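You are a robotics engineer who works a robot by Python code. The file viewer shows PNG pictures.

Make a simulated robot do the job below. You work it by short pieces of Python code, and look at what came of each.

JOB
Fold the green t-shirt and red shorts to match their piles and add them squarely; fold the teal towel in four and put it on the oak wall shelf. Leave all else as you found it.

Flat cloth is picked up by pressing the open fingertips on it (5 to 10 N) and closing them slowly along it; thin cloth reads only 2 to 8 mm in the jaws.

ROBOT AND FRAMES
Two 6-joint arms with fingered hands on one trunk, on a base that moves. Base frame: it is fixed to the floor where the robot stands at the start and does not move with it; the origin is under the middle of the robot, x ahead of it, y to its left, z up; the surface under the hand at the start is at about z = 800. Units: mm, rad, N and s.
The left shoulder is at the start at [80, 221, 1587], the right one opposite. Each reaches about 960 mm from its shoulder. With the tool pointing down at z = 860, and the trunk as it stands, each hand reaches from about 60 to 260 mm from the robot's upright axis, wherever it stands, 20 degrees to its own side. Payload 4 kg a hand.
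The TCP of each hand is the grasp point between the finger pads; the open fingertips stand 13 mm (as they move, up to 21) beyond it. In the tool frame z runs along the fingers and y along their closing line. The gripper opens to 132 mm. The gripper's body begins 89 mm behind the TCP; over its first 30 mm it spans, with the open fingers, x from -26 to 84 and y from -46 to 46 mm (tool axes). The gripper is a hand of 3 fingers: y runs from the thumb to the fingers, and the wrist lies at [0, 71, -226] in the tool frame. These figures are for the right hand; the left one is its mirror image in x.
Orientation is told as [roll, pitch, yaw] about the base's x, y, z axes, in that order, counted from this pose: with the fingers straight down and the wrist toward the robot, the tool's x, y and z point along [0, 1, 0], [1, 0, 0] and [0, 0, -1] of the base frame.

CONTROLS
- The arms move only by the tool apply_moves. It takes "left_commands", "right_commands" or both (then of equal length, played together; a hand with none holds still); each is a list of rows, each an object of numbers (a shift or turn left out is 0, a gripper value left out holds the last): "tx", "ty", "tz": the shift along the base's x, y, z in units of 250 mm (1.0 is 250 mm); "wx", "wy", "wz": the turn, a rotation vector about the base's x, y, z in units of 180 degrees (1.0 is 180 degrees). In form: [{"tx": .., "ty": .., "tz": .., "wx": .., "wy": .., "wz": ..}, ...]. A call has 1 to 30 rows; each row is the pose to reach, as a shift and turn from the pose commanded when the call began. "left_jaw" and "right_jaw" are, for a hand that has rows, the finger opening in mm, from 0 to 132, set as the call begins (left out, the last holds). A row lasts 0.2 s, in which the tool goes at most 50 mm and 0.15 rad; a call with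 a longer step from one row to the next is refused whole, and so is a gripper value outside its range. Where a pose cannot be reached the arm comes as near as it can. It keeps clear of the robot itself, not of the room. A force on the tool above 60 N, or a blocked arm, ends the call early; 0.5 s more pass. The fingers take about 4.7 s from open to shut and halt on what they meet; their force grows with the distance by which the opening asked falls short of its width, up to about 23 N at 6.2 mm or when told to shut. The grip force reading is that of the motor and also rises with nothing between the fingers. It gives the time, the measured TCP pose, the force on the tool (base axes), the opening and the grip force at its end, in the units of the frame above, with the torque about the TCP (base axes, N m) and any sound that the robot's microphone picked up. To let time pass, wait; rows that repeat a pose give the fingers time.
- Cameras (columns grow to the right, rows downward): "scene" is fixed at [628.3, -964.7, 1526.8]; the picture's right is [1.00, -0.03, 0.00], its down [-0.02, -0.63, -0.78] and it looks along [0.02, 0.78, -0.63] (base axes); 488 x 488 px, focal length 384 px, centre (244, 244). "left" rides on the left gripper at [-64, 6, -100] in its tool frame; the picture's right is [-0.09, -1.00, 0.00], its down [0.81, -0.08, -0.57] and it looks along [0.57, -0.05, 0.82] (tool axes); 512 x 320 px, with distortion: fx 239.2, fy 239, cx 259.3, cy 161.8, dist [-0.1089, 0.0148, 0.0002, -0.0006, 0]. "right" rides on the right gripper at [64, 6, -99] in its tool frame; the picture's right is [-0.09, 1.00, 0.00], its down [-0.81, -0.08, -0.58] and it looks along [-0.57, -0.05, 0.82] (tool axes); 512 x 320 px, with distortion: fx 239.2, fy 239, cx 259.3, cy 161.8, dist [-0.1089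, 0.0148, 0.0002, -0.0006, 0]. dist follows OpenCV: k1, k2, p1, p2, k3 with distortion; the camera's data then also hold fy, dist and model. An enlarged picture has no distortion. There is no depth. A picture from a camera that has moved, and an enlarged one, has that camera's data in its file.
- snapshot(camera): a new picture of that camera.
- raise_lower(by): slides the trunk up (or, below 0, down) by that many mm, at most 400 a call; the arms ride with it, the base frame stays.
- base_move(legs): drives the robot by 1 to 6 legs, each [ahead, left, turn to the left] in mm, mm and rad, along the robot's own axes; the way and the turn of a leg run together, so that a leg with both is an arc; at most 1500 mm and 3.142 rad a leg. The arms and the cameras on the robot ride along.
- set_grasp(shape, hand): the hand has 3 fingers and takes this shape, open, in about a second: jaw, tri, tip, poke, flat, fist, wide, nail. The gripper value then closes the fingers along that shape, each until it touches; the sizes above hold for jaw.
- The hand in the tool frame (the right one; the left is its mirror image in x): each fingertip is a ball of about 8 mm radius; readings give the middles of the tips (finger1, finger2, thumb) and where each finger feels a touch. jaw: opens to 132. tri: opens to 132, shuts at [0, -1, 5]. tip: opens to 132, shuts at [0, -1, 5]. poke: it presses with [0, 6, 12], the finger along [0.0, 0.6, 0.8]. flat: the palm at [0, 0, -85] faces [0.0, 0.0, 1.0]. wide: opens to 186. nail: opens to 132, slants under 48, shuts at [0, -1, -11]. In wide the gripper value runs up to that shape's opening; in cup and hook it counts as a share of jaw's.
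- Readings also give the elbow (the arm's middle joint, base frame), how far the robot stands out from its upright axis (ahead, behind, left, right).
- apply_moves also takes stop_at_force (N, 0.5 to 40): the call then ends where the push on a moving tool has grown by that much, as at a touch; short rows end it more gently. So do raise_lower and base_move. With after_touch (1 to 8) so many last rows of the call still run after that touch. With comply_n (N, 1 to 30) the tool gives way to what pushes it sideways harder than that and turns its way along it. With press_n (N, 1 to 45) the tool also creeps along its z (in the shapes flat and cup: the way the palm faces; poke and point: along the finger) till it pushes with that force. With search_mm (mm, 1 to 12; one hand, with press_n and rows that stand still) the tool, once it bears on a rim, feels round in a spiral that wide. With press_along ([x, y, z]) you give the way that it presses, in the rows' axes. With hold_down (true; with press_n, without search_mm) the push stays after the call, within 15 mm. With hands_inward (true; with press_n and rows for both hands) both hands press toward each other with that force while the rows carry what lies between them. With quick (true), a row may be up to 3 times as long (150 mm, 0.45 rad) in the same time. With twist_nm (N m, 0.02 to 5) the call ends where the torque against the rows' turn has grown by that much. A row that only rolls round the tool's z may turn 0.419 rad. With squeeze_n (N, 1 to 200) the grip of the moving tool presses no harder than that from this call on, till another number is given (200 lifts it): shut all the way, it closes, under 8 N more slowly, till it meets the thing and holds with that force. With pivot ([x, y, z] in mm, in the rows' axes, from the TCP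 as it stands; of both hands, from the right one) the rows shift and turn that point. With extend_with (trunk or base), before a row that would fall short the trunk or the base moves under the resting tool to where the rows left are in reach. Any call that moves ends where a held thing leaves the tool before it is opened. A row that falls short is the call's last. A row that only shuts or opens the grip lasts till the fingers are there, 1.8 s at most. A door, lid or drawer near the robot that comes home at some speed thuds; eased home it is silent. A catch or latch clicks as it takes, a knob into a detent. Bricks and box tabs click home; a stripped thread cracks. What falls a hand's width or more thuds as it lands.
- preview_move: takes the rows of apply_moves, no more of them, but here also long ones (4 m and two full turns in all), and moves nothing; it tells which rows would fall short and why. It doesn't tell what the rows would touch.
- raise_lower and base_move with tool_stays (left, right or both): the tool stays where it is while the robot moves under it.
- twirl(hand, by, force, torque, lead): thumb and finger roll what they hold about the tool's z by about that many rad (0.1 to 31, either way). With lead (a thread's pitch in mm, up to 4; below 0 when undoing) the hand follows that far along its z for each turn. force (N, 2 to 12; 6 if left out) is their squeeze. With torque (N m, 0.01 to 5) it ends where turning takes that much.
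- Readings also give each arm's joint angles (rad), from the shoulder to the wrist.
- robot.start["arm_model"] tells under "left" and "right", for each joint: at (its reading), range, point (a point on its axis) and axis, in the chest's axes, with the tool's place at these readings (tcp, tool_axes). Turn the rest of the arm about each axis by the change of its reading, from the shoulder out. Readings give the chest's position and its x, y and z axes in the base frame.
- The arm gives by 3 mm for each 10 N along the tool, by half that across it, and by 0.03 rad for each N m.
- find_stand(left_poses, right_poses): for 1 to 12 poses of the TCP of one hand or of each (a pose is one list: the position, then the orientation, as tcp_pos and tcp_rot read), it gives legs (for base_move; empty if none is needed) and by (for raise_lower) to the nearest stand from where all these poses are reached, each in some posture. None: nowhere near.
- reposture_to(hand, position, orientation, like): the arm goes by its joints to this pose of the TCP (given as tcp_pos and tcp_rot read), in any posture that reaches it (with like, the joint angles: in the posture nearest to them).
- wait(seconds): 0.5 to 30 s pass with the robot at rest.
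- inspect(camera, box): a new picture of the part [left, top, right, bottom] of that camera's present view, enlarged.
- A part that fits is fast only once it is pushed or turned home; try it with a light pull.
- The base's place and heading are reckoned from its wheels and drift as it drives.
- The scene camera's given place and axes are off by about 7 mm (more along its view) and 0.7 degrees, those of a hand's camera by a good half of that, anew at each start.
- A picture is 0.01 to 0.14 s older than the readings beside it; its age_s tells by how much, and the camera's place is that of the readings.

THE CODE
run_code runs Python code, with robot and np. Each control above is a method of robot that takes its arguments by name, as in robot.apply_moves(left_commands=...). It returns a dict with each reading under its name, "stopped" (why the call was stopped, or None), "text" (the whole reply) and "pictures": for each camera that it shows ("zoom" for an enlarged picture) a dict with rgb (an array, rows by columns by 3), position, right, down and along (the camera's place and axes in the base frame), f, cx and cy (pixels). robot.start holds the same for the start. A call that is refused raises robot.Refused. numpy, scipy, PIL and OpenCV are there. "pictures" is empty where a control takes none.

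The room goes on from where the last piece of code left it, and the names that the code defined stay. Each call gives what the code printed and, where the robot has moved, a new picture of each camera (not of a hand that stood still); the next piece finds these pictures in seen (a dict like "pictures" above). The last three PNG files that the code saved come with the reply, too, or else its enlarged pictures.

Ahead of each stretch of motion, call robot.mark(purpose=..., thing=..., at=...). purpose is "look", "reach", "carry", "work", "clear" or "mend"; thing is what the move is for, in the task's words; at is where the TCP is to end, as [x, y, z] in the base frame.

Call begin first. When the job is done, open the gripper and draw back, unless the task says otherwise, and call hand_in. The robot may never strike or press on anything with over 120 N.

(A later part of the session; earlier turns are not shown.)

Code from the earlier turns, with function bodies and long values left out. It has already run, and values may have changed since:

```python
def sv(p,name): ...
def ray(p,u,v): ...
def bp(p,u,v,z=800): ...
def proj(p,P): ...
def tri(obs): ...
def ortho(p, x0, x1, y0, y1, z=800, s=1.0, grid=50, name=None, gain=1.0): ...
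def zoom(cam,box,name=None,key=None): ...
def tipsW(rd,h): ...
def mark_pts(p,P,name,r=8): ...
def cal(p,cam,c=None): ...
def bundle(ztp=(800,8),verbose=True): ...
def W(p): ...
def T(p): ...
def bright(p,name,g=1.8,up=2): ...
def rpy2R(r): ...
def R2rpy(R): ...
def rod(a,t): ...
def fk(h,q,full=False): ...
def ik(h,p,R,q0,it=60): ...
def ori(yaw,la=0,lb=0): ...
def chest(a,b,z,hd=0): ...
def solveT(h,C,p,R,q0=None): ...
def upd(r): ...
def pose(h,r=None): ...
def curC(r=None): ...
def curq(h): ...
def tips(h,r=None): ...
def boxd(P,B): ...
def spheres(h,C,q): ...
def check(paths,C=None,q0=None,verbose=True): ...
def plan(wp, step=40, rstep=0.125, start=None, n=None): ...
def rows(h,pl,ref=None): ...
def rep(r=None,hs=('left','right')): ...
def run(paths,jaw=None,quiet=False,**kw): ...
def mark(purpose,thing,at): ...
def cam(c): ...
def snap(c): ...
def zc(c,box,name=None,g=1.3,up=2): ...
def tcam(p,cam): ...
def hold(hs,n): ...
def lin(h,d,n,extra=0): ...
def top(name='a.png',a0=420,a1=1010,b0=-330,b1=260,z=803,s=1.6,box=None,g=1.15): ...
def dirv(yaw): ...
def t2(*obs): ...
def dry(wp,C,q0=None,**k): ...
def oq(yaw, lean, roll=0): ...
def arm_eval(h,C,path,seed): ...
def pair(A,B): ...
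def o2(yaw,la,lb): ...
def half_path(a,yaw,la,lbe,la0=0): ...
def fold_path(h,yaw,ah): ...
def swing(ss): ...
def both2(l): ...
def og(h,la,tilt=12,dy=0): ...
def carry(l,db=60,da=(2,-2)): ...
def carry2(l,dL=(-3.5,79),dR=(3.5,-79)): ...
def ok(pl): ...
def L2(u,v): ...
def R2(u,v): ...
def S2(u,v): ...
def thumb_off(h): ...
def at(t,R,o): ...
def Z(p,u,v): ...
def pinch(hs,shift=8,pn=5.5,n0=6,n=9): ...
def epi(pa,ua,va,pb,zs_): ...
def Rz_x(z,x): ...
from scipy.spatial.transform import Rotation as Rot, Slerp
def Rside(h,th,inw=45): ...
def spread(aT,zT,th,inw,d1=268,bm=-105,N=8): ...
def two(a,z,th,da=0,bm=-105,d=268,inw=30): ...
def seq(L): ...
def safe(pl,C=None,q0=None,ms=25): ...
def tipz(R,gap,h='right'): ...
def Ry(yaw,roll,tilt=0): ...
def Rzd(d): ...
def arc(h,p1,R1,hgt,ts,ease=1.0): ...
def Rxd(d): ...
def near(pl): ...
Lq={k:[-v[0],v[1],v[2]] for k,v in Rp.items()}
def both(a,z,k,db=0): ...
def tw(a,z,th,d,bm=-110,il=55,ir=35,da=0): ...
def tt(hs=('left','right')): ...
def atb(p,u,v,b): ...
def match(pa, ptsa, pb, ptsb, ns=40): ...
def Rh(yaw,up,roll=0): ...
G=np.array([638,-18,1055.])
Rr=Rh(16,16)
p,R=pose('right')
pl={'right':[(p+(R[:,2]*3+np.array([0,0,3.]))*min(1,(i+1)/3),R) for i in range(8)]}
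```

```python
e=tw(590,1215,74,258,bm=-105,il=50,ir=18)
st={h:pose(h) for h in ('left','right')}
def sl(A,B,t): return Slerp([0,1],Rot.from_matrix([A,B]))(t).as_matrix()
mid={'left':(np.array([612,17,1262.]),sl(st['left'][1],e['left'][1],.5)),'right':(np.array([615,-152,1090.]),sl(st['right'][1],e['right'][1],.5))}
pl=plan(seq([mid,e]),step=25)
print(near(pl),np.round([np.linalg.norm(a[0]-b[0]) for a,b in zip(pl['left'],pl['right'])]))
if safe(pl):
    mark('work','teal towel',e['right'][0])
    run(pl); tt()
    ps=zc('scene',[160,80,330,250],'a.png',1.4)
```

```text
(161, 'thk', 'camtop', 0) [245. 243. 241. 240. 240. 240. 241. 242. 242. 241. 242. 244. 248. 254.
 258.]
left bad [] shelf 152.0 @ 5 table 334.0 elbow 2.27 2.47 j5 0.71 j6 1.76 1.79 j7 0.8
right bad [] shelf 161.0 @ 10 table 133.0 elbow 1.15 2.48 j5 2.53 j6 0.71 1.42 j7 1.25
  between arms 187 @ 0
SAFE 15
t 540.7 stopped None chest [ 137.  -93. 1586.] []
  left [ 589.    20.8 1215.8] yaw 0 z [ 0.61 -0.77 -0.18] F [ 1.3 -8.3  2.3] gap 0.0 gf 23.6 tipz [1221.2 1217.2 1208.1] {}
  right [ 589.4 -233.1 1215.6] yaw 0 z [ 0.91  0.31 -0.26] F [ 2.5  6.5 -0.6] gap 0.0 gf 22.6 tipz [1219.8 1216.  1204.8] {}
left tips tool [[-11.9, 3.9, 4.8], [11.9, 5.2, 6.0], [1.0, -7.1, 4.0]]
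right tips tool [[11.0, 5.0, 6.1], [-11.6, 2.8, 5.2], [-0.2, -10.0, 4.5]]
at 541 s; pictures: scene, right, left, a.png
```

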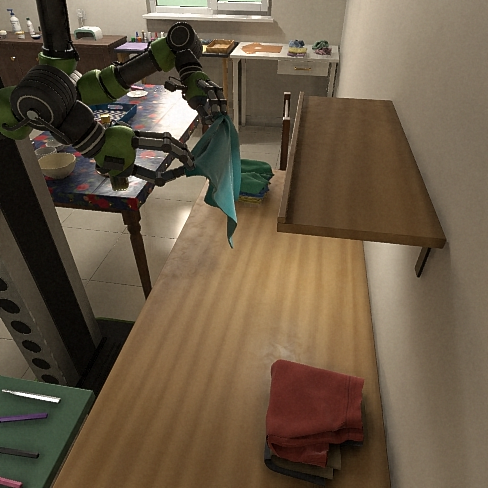

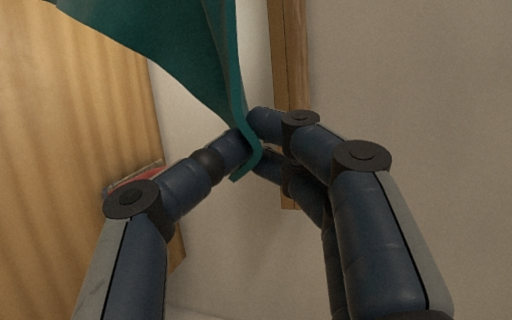

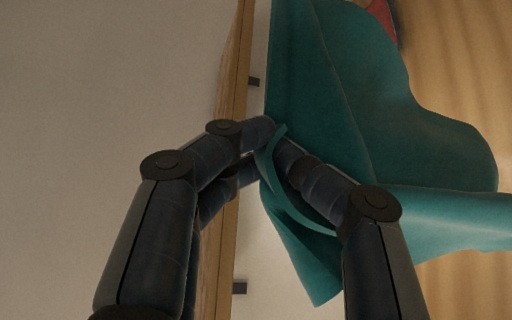

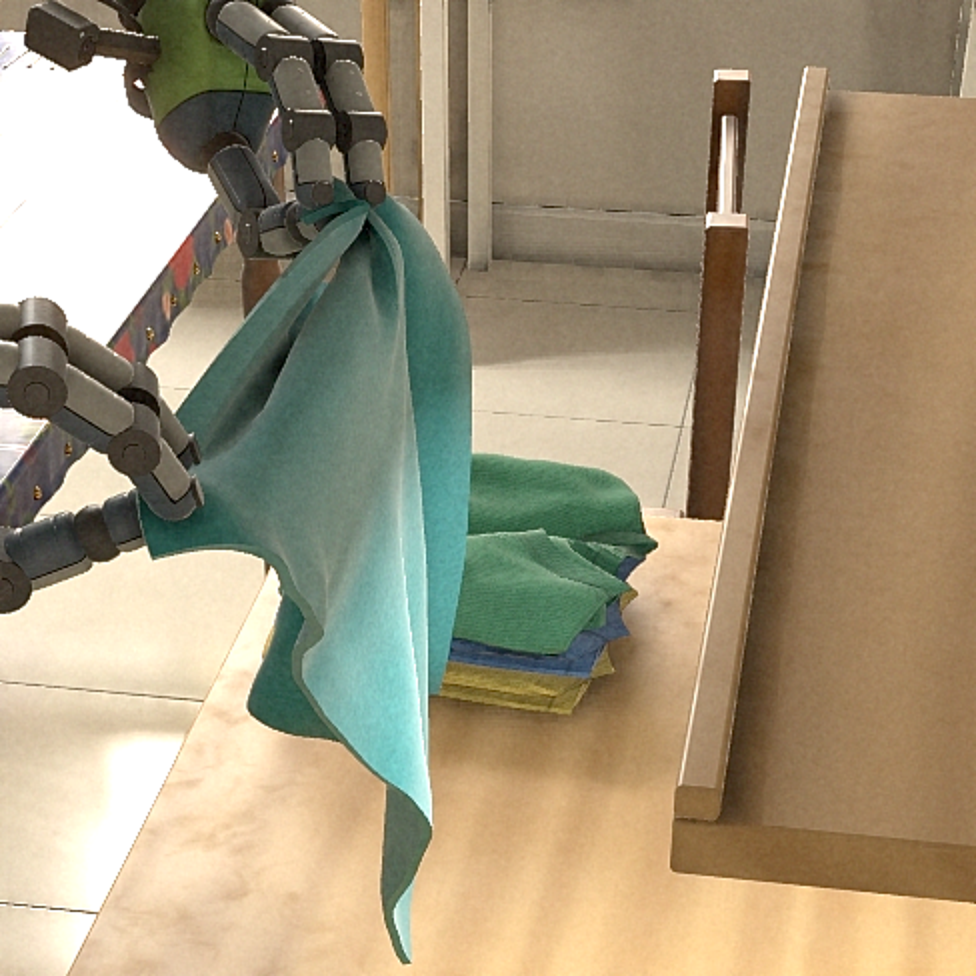

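```python
ps=zc('scene',[175,95,275,260],'a.png',1.6)
p=snap('left'); bright(p,'l.png',2.0,2)
pl_=zc('left',[220,100,512,320],'l2.png',2.0)
```

```text
at 544 s; pictures: a.png, l.png, l2.png
```

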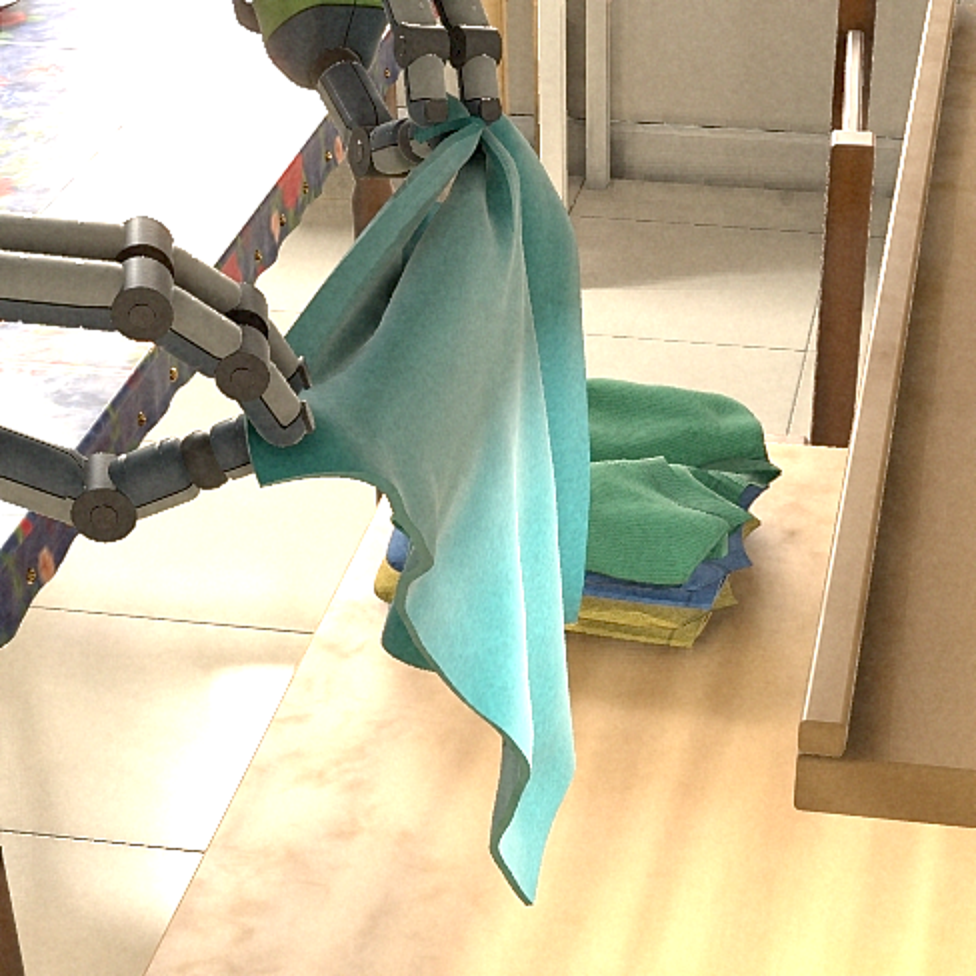

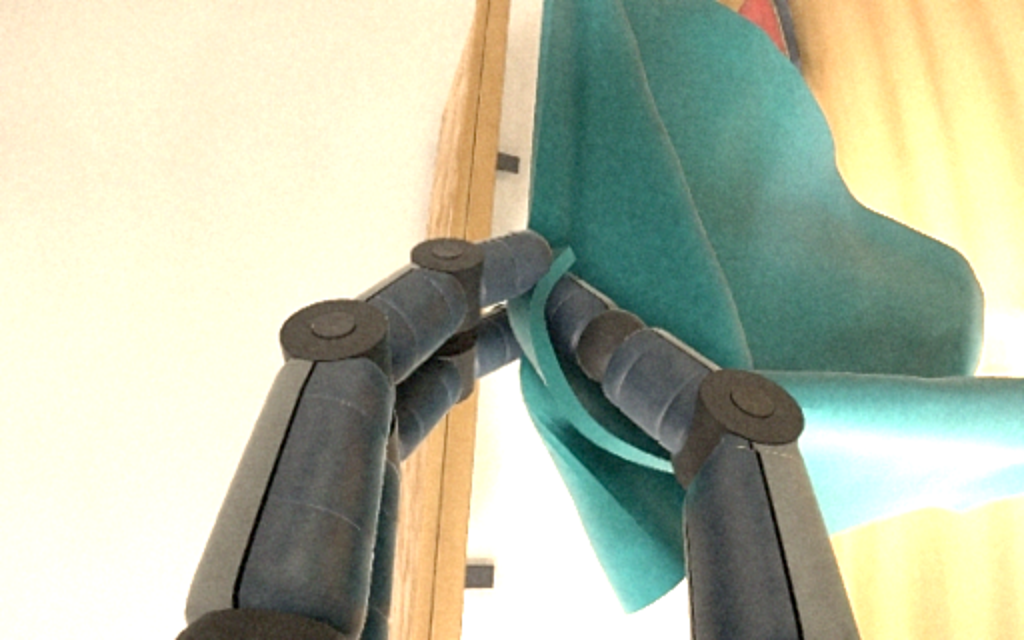

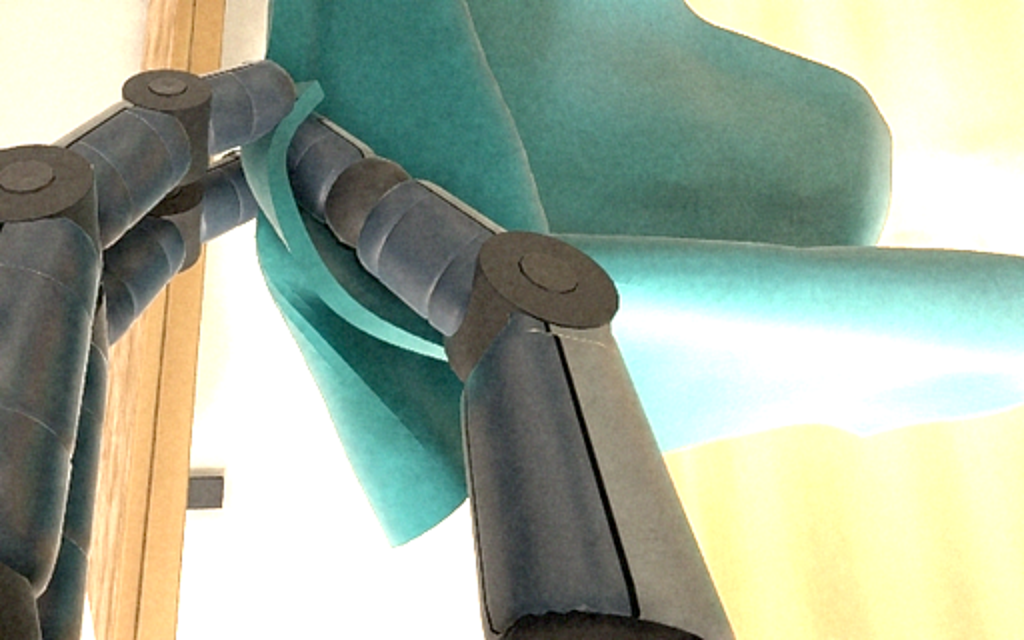

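```python
def Rp(yaw,th,roll=0): return Rzd(yaw)@Rside('right',th,0)@Rot.from_euler('z',roll,degrees=True).as_matrix()
Rp_pts=None
print(type(globals().get('Lq')), Lq)
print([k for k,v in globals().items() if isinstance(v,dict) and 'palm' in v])
```

```text
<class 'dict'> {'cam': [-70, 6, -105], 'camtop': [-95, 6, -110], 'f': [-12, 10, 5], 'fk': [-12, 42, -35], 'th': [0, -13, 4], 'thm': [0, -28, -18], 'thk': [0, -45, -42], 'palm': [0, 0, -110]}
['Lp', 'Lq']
at 544 s; pictures: none, as the robot has not moved
```

```python
Rp={k:[-v[0],v[1],v[2]] for k,v in Lq.items()}
def Rv(yaw,th,roll=0): return Rot.from_euler('z',yaw,degrees=True).as_matrix()@Rside('right',th,0)@Rot.from_euler('z',roll,degrees=True).as_matrix()
def tv(a,z,th,d=247,bm=-125,yl=-62,yr=8,da=0):
    hb=np.sqrt(d*d-da*da)/2
    return {'left':(np.array([a-da/2,bm+hb,z],float),Rv(yl,th)),'right':(np.array([a+da/2,bm-hb,z],float),Rv(yr,th))}
pl1=plan(seq([tv(700,1185,80,bm=-118,yl=-55,yr=12)]),step=25)
print(near(pl1)); safe(pl1)
stA={h:pl1[h][-1] for h in pl1}
pl2=plan(seq([tv(690,1110,76),tv(610,985,68),tv(540,885,60),tv(480,832,55)]),step=25,start=stA)
q=check(pl1,verbose=False); check(pl2,None,q); print(len(pl2['left']))
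```

```text
(174, 'camtop', 'camtop', 5)
left bad [] shelf 52.0 @ 5 table 334.0 elbow 1.93 2.23 j5 0.7 j6 1.56 1.74 j7 0.98
right bad [] shelf 60.0 @ 5 table 338.0 elbow 2.16 2.44 j5 0.21 j6 1.22 1.4 j7 0.2
  between arms 192 @ 5
SAFE 6
left bad [] shelf 53.0 @ 0 table 46.0 elbow 1.38 1.89 j5 0.6 j6 0.96 1.54 j7 1.28
right bad [] shelf 61.0 @ 0 table 46.0 elbow 1.48 2.13 j5 0.07 j6 0.74 1.2 j7 0.25
  between arms 178 @ 18
19
at 544 s; pictures: scene
```

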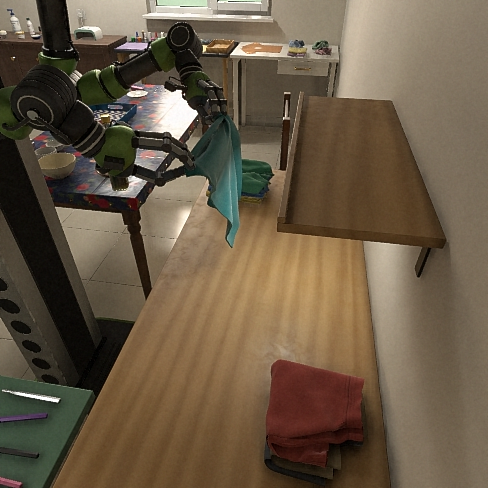

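```python
pl1=plan(seq([tv(700,1170,80,bm=-118,yl=-58,yr=12)]),step=20)
if safe(pl1):
    mark('carry','teal towel',[480,-125,832])
    run(pl1); tt()
    ps=zc('scene',[200,110,330,290],'a.png',1.4)
```

```text
left bad [] shelf 52.0 @ 7 table 334.0 elbow 1.86 2.24 j5 0.7 j6 1.55 1.74 j7 1.06
right bad [] shelf 60.0 @ 7 table 339.0 elbow 2.13 2.45 j5 0.21 j6 1.18 1.4 j7 0.2
  between arms 193 @ 7
SAFE 8
t 545.9 stopped None chest [ 139.  -93. 1586.] []
  left [ 700.4    7.1 1169.3] yaw -58 z [ 0.52 -0.84 -0.17] F [ 0.  -5.1  1.8] gap 0.0 gf 23.3 tipz [1172.3 1173.4 1161.6] {}
  right [ 700.1 -242.7 1170.4] yaw 12 z [ 0.96  0.2  -0.18] F [ 2.3  3.7 -0.7] gap 0.0 gf 22.7 tipz [1174.2 1173.2 1160.1] {}
left tips tool [[-11.9, 3.9, 4.8], [11.9, 5.2, 6.0], [1.0, -7.1, 4.0]]
right tips tool [[11.0, 5.0, 6.1], [-11.7, 4.0, 6.6], [0.0, -9.6, 4.7]]
at 546 s; pictures: scene, right, left, a.png
```

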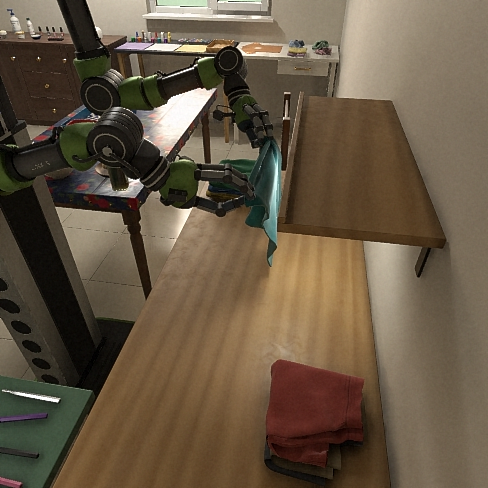

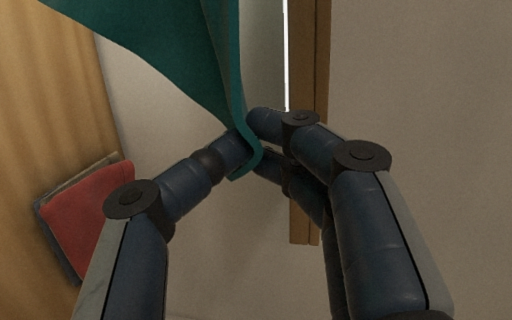

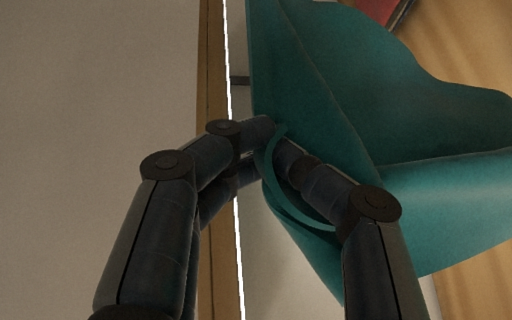

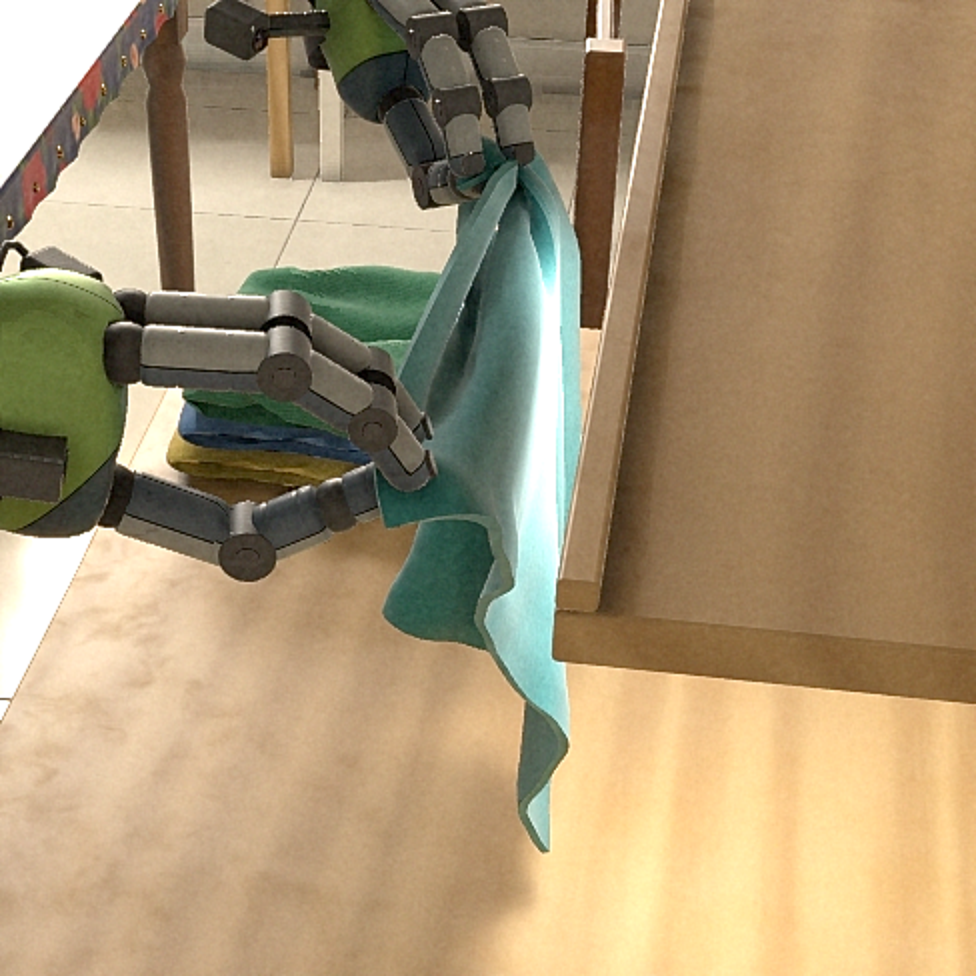

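```python
ps=zc('scene',[200,110,330,290],'a.png',1.4)
for nm,(u,v) in {'C':(545,852),'flute':(385,612)}.items():
    print(nm,[atb(ps,u,v,b).round(0).tolist() for b in (-240,-150,-100,-50,0,50,100)])
pl_=snap('left'); bright(pl_,'l.png',2.0,2)
pr=snap('right'); bright(pr,'r.png',2.0,2)
```

```text
C [[761.0, -240.0, 999.0], [756.0, -150.0, 918.0], [753.0, -100.0, 873.0], [750.0, -50.0, 828.0], [747.0, 0.0, 783.0], [745.0, 50.0, 738.0], [742.0, 100.0, 693.0]]
flute [[700.0, -240.0, 1103.0], [686.0, -150.0, 1038.0], [677.0, -100.0, 1002.0], [669.0, -50.0, 966.0], [661.0, 0.0, 930.0], [653.0, 50.0, 894.0], [645.0, 100.0, 858.0]]
at 551 s; pictures: a.png, l.png, r.png
```

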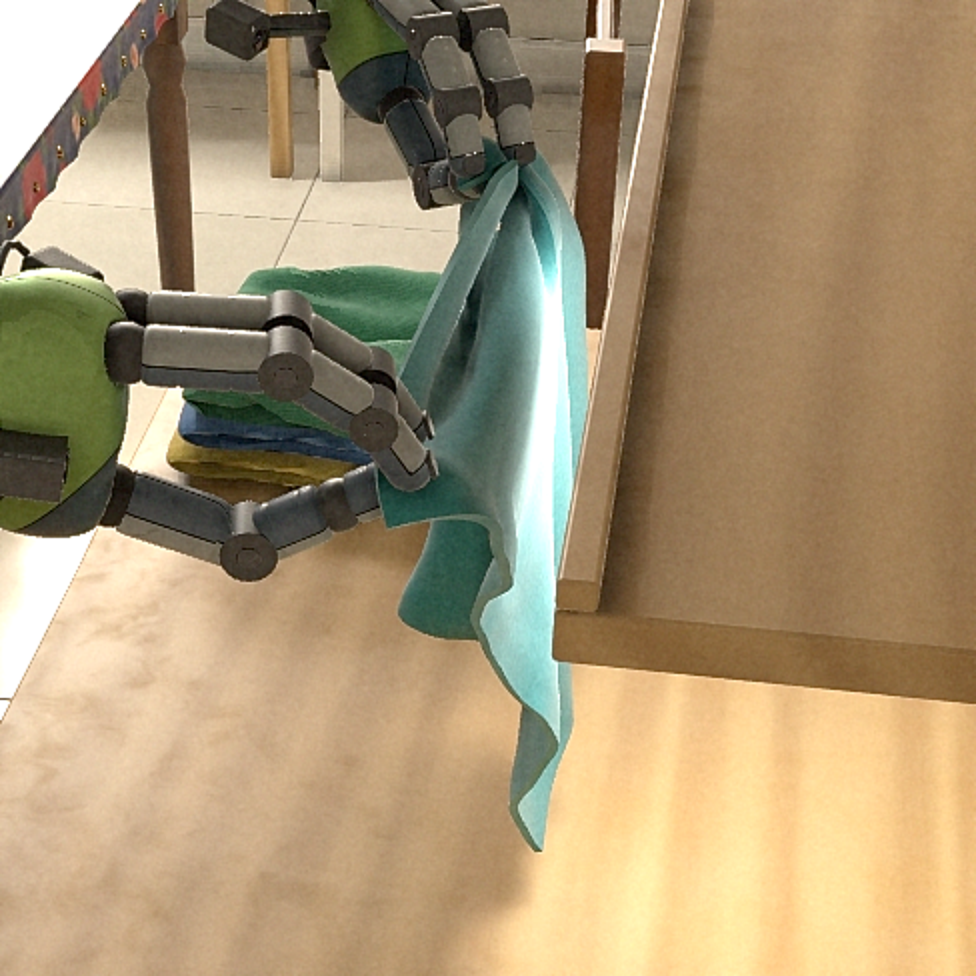

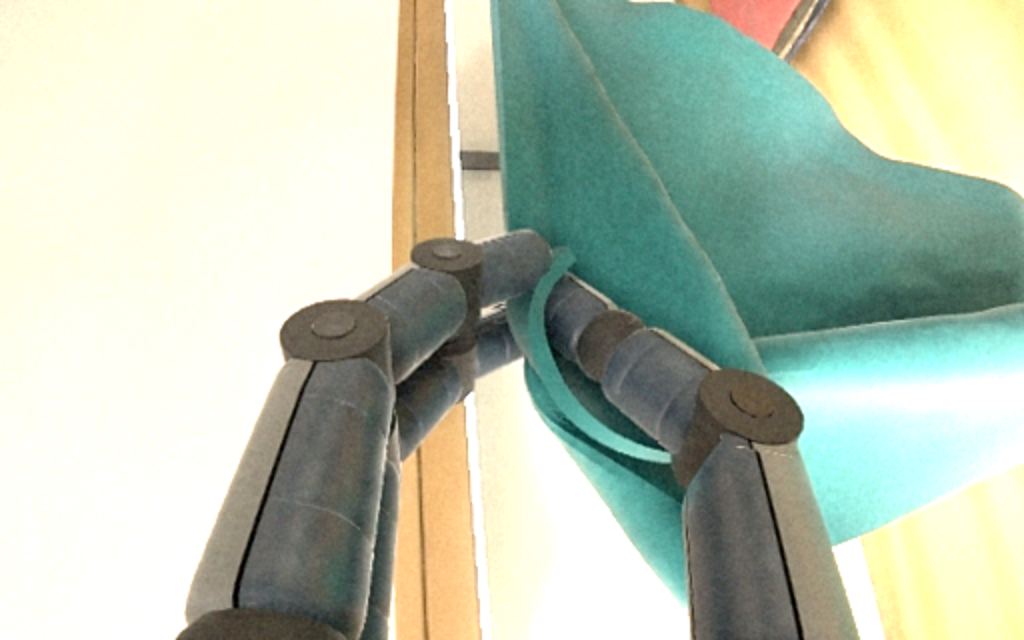

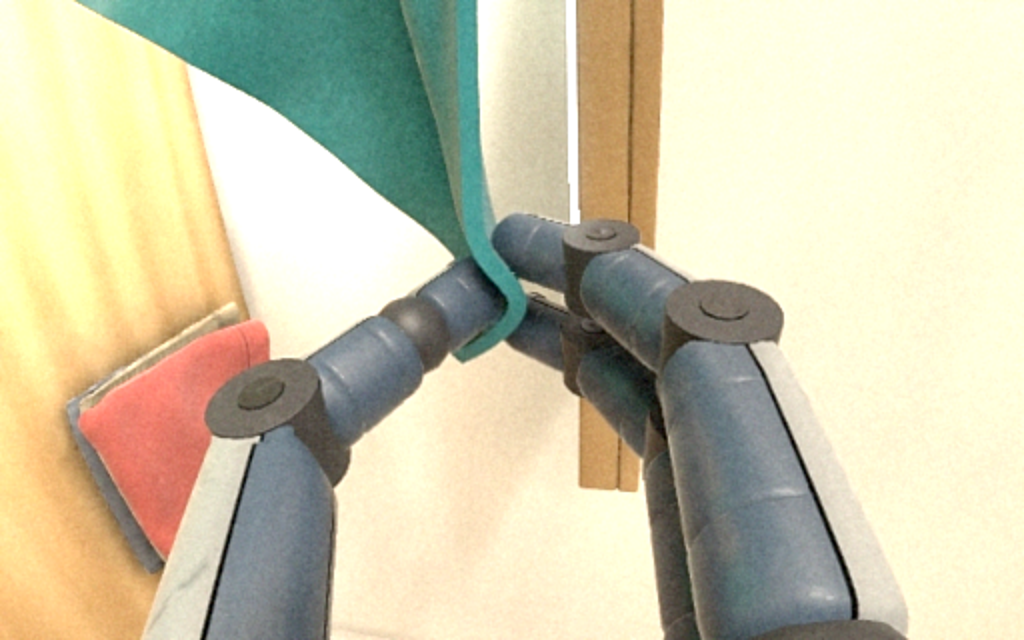

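```python
ps2=zc('scene',[255,120,290,160],'a.png',1.6)
pl2_=zc('left',[230,105,370,260],'l.png',2.4)
print(proj(ps2,np.array(tips('left')))*2)
```

```text
[[173.2715084  436.82167443]
 [412.23953178 391.07102327]
 [284.05860755 512.79835333]]
at 552 s; pictures: a.png, l.png
```

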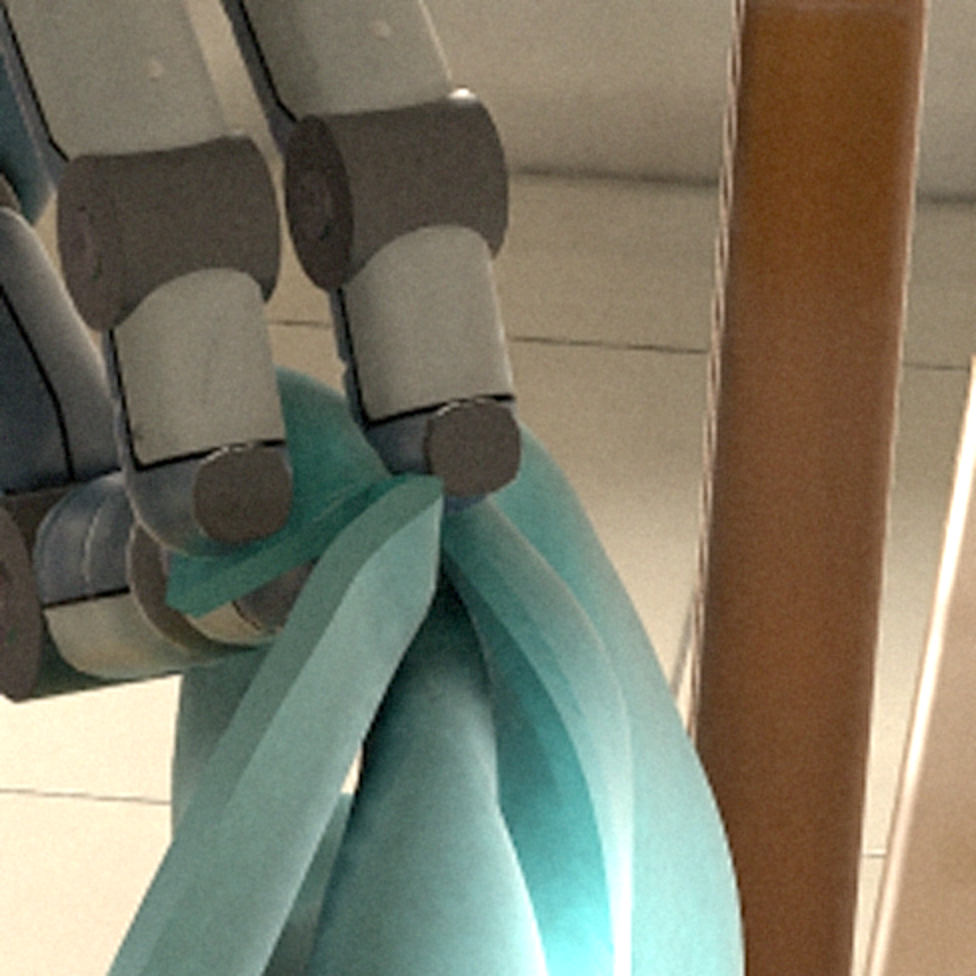

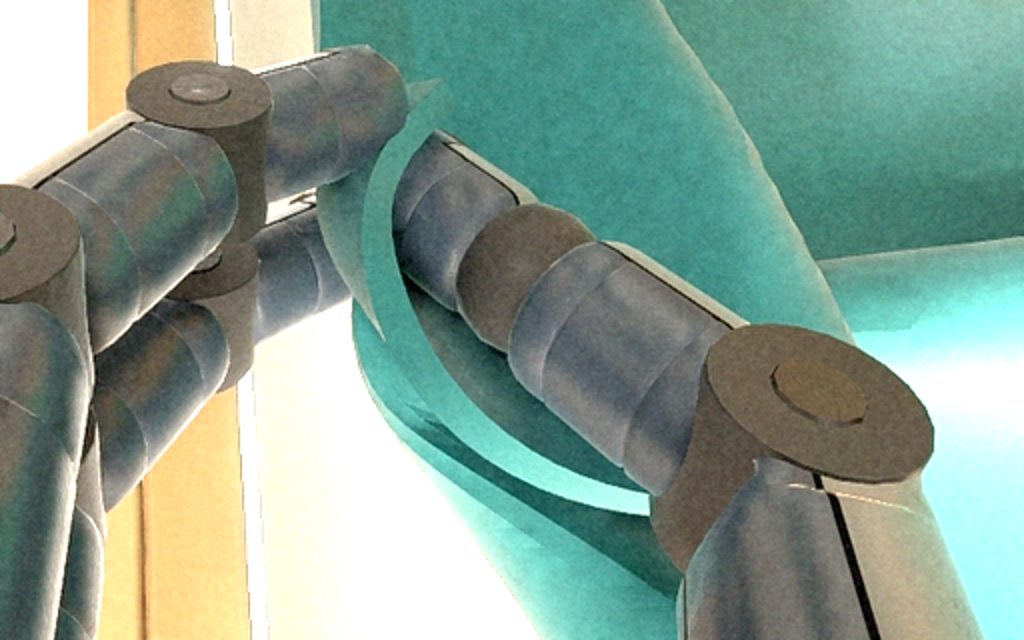

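```python
def RhL(yaw,up):
    z=np.array([np.cos(np.radians(yaw))*np.cos(np.radians(up)),np.sin(np.radians(yaw))*np.cos(np.radians(up)),np.sin(np.radians(up))])
    y=np.array([-np.sin(np.radians(yaw)),np.cos(np.radians(yaw)),0]); x=np.cross(y,z)
    return np.stack([x,y,z],1)
RL0=pose('left')[1]
plA=plan({'left':[([650,-60,1135],Rv(-55,76))],'right':[([645,-200,1300],Rv(20,78))]},step=25)
print(near(plA),np.round([np.linalg.norm(a[0]-b[0]) for a,b in zip(plA['left'],plA['right'])])); g=safe(plA)
stA={h:plA[h][-1] for h in plA}
plB=plan({'left':[([610,-10,1120],Rv(-50,78,-10)),([535,-85,1045],RhL(-30,8))],'right':[stA['right'],stA['right']]},step=25,start=stA)
q=check(plA,verbose=False); check(plB,None,q); print(near(plB),len(plB['left']))
```

```text
(151, 'camtop', 'camtop', 4) [241. 228. 218. 211. 208. 209. 213. 216.]
left bad [] shelf 56.0 @ 0 table 312.0 elbow 1.88 1.97 j5 0.62 j6 1.41 1.54 j7 1.05
right bad [] shelf 65.0 @ 0 table 336.0 elbow 2.17 2.52 j5 0.11 j6 1.22 1.66 j7 0.13
  between arms 165 @ 4
SAFE 8
left bad [] shelf 118.0 @ 0 table 142.0 elbow 1.41 2.02 j5 2.0 j6 1.13 1.46 j7 0.87
right bad [] shelf 143.0 @ 0 table 336.0 elbow 2.52 2.52 j5 0.11 j6 1.66 1.66 j7 0.13
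  between arms 180 @ 0
(172, 'camtop', 'camtop', 0) 17
at 552 s; pictures: scene
```

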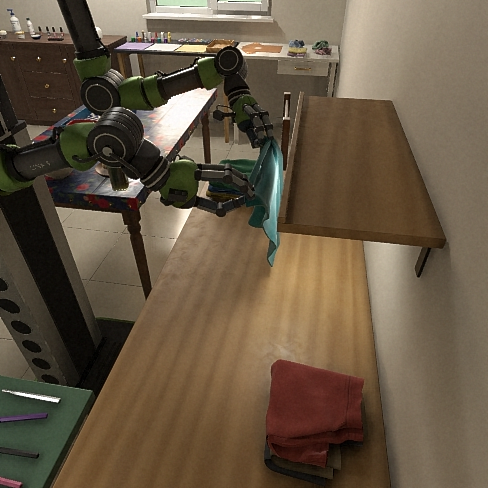

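```python
mark('mend','teal towel',[535,-85,1045])
run(plA,quiet=True)
plB=plan({'left':[([615,-12,1125],Rv(-50,78,-10)),([535,-85,1045],RhL(-30,8))]},step=25)
plB={'left':[pose('left')]*3+plB['left']}
if safe(plB):
    run(plB,jaw={'left':48}); tt()
    pz=zc('scene',[200,130,320,290],'a.png',1.3)
    pl_=snap('left'); bright(pl_,'l.png',1.6,2)
```

```text
left bad [] shelf 108.0 @ 0 table 142.0 elbow 1.4 2.02 j5 2.0 j6 1.13 1.47 j7 0.86
  between arms 170 @ 0
SAFE 19
t 559.1 stopped None chest [ 138.  -93. 1586.] []
  left [ 535.1  -85.  1045.1] yaw 60 z [ 0.86 -0.49  0.14] F [0.1 0.  1.3] gap 48.8 gf 0.1 tipz [1057.6 1033.7 1045.8] {}
left tips tool [[-12.0, 31.9, 5.1], [12.1, 32.4, 4.7], [0.0, -33.3, 4.4]]
right tips tool [[11.4, 4.2, 6.6], [-11.7, 4.0, 6.6], [0.0, -9.6, 4.7]]
at 560 s; pictures: scene, right, left, a.png, l.png
```

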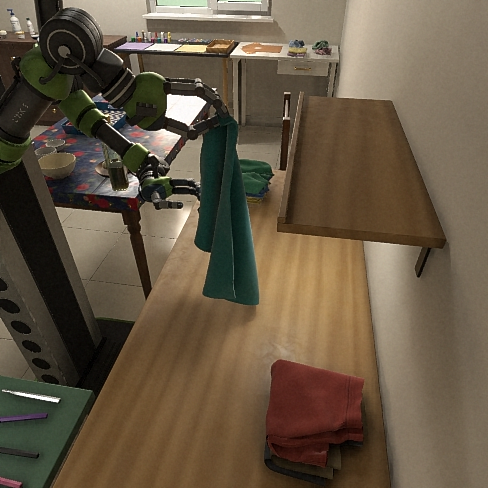

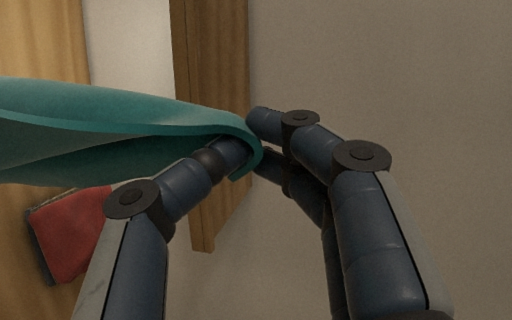

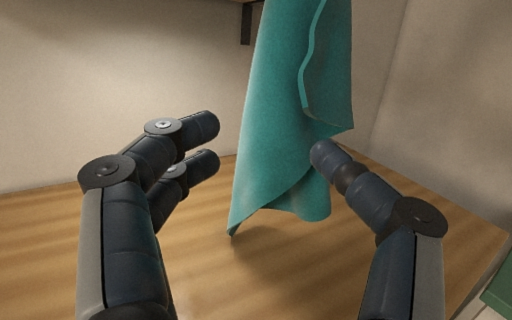

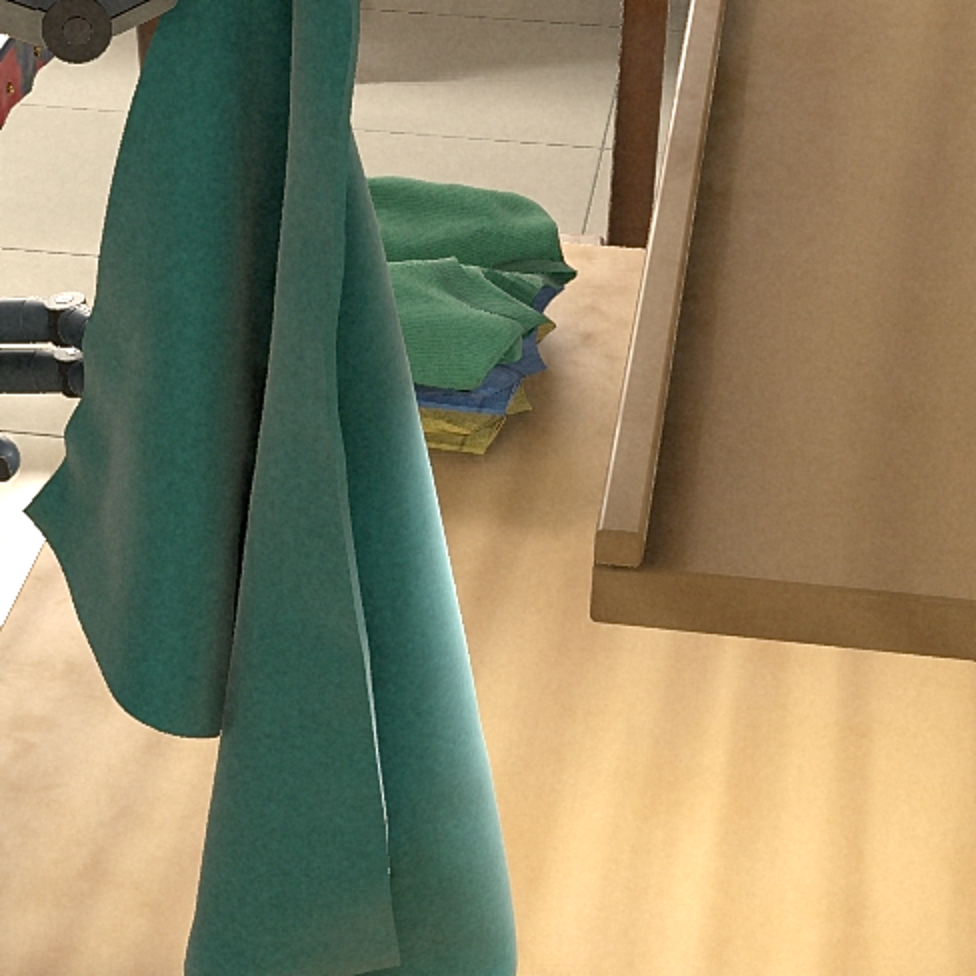

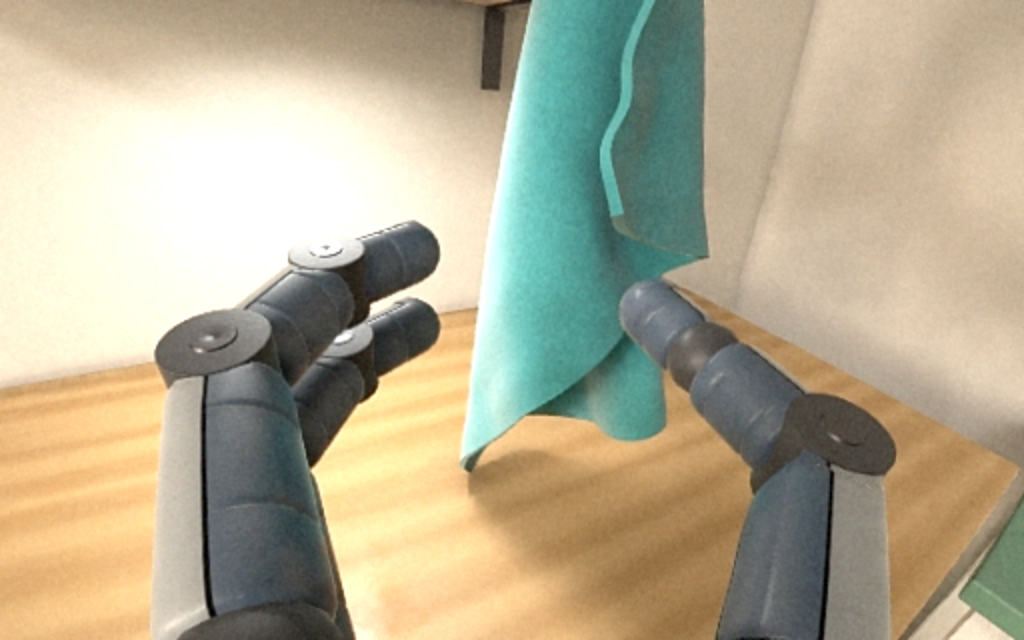

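```python
import time; time.sleep(2.0)
pz=zc('scene',[180,160,280,270],'a.png',1.8)
pl_=zc('left',[220,0,400,170],'l.png',1.6)
S=snap('scene'); bright(S,'s.png',1.3,2)
```

```text
at 565 s; pictures: a.png, l.png, s.png
```

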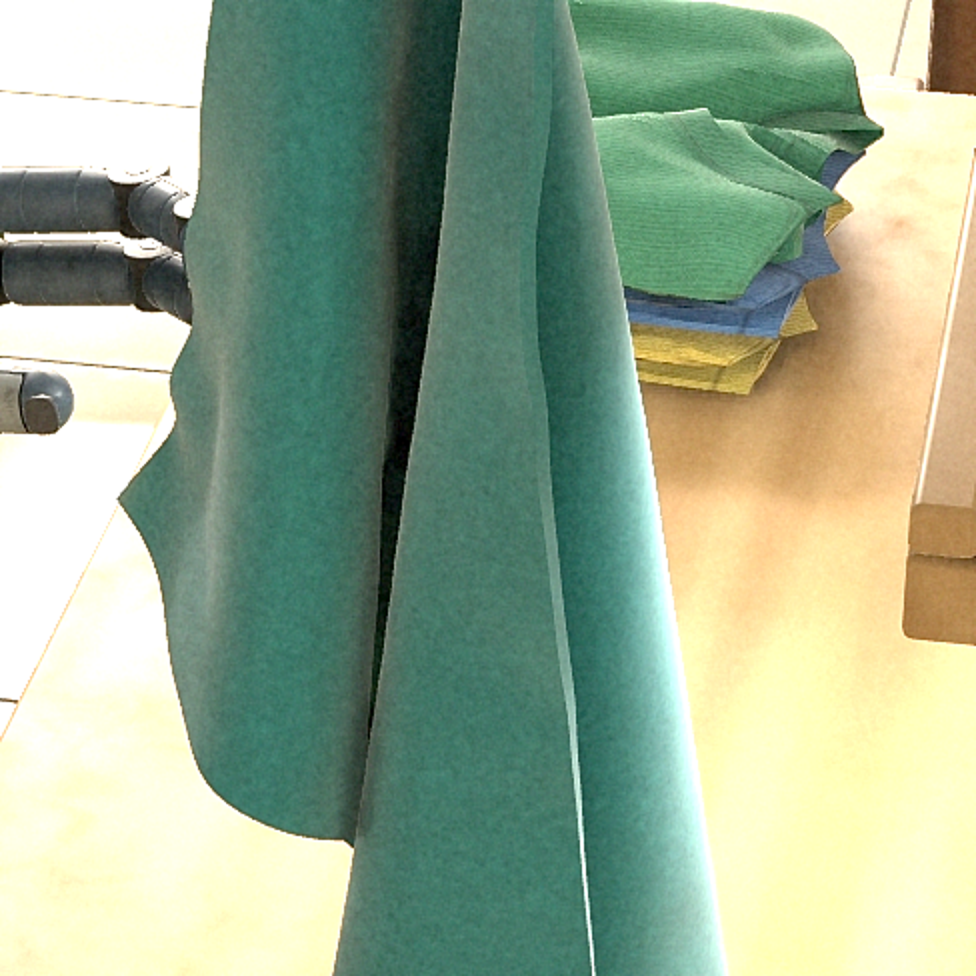

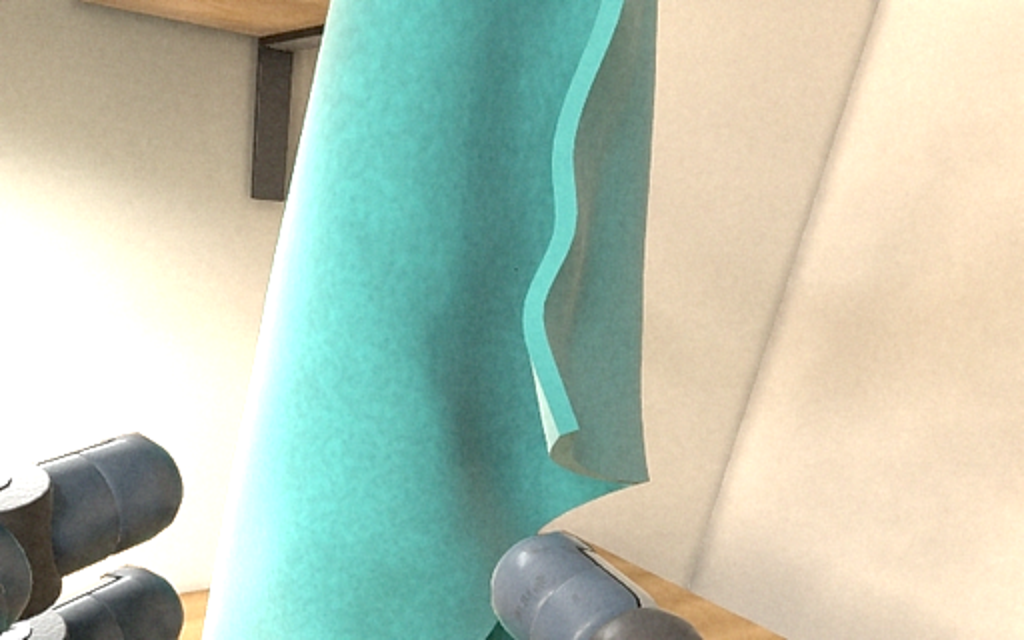

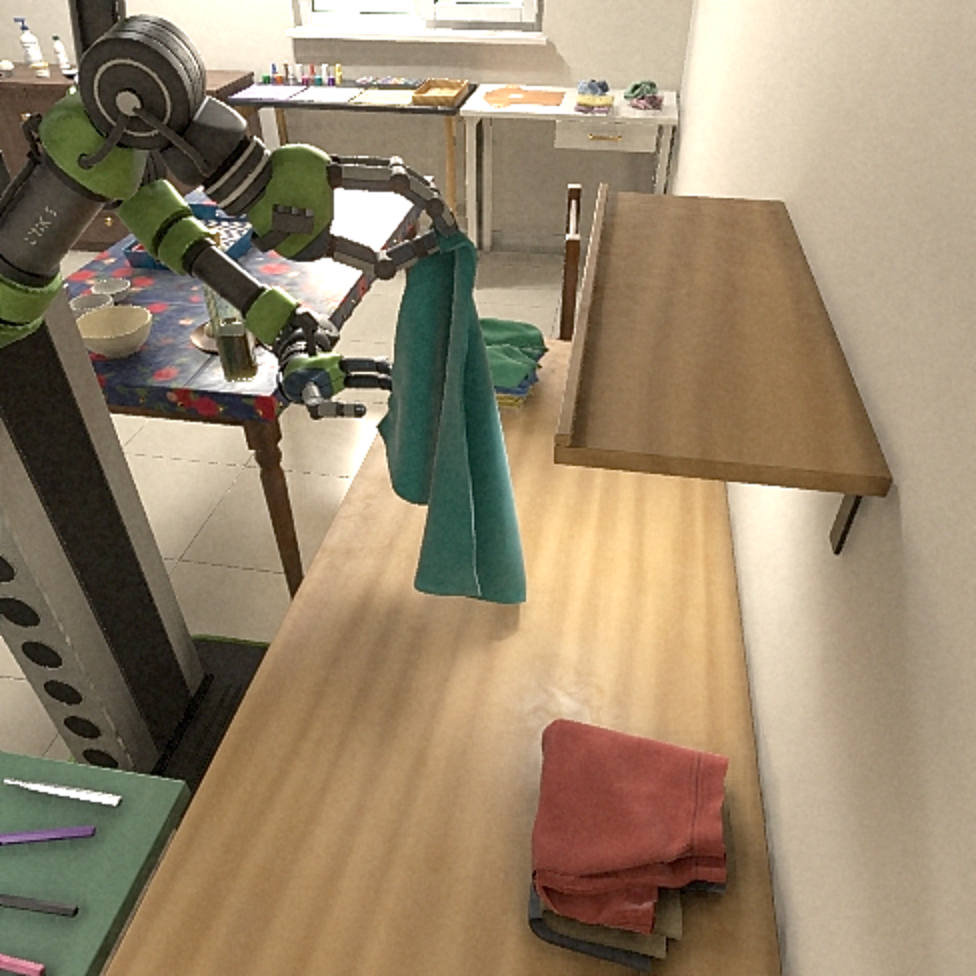

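```python
print('A',tri([Z(pz,119,498),Z(pl_,568,435)]))
print('AB');match(pl_,[(535,315),(563,225),(565,140),(608,15)],pz,[(119,498),(175,425),(170,375),(192,325),(185,250),(200,150),(212,0)])
print('AD');match(pl_,[(552,455),(580,475),(648,482)],pz,[(119,498),(150,555),(165,620),(180,710),(205,780),(270,830),(345,840)])
L=snap('left')
print('D',tri([(L,235,235),(S,262,301)]), 'C?',[atb(S,480,597,b).round(0).tolist() for b in (-300,-260,-220,-180)])
```

```text
A (array([ 563.6, -163.3, 1054.5]), [3.6, 3.6])
AB
(535, 315) [([175.0, 425.0], [578.0, -161.0, 1076.0], np.float64(3.5)), ([170.0, 379.0], [572.0, -150.0, 1080.0], np.float64(0.0))]
(563, 225) [([170.0, 375.0], [580.0, -165.0, 1094.0], np.float64(3.7)), ([183.0, 346.0], [580.0, -161.0, 1096.0], np.float64(0.0))]
(565, 140) [([192.0, 325.0], [587.0, -167.0, 1110.0], np.float64(3.3)), ([188.0, 287.0], [581.0, -158.0, 1111.0], np.float64(0.0))]
(608, 15) [([185.0, 250.0], [587.0, -172.0, 1132.0], np.float64(2.6)), ([188.0, 227.0], [586.0, -168.0, 1133.0], np.float64(0.1))]
AD
(552, 455) [([119.0, 498.0], [562.0, -158.0, 1051.0], np.float64(3.8)), ([119.0, 498.0], [562.0, -158.0, 1051.0], np.float64(3.8))]
(580, 475) [([119.0, 498.0], [559.0, -160.0, 1049.0], np.float64(0.2)), ([326.0, 837.0], [630.0, -244.0, 1019.0], np.float64(0.0))]
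(648, 482) [([168.0, 638.0], [579.0, -204.0, 1039.0], np.float64(3.9)), ([204.0, 778.0], [599.0, -238.0, 1028.0], np.float64(0.6))]
D (array([ 721.8, -159.9,  799.7]), [8.1, 8.1]) C? [[698.0, -300.0, 958.0], [690.0, -260.0, 915.0], [683.0, -220.0, 872.0], [675.0, -180.0, 829.0]]
at 567 s; pictures: none, as the robot has not moved
```

```python
Rl=RhL(-48,12); G=np.array([577,-179,1062.])
pl=plan({'left':[(G-50*Rl[:,2],Rl),(G,Rl)]},step=18)
print(near(pl))
if safe(pl):
    mark('mend','teal towel',G)
    run(pl,jaw={'left':40})
    pz=zc('scene',[170,170,250,250],'a.png',1.8)
    pl_=zc('left',[150,40,370,200],'l.png',1.6)
```

```text
(171, 'camtop', 'camtop', 7)
left bad [] shelf 211.0 @ 7 table 133.0 elbow 1.18 1.38 j5 1.98 j6 1.17 1.4 j7 0.75
  between arms 184 @ 7
SAFE 8
t 569.6 stopped None chest [ 138.  -93. 1586.] []
  left [ 576.4 -178.9 1061.4] yaw 42 z [ 0.66 -0.72  0.21] F [ 0.4 -1.2  1.7] gap 41.2 gf 0.0 tipz [1074.3 1051.1 1062.2] {}
at 570 s; pictures: scene, left, a.png, l.png
```

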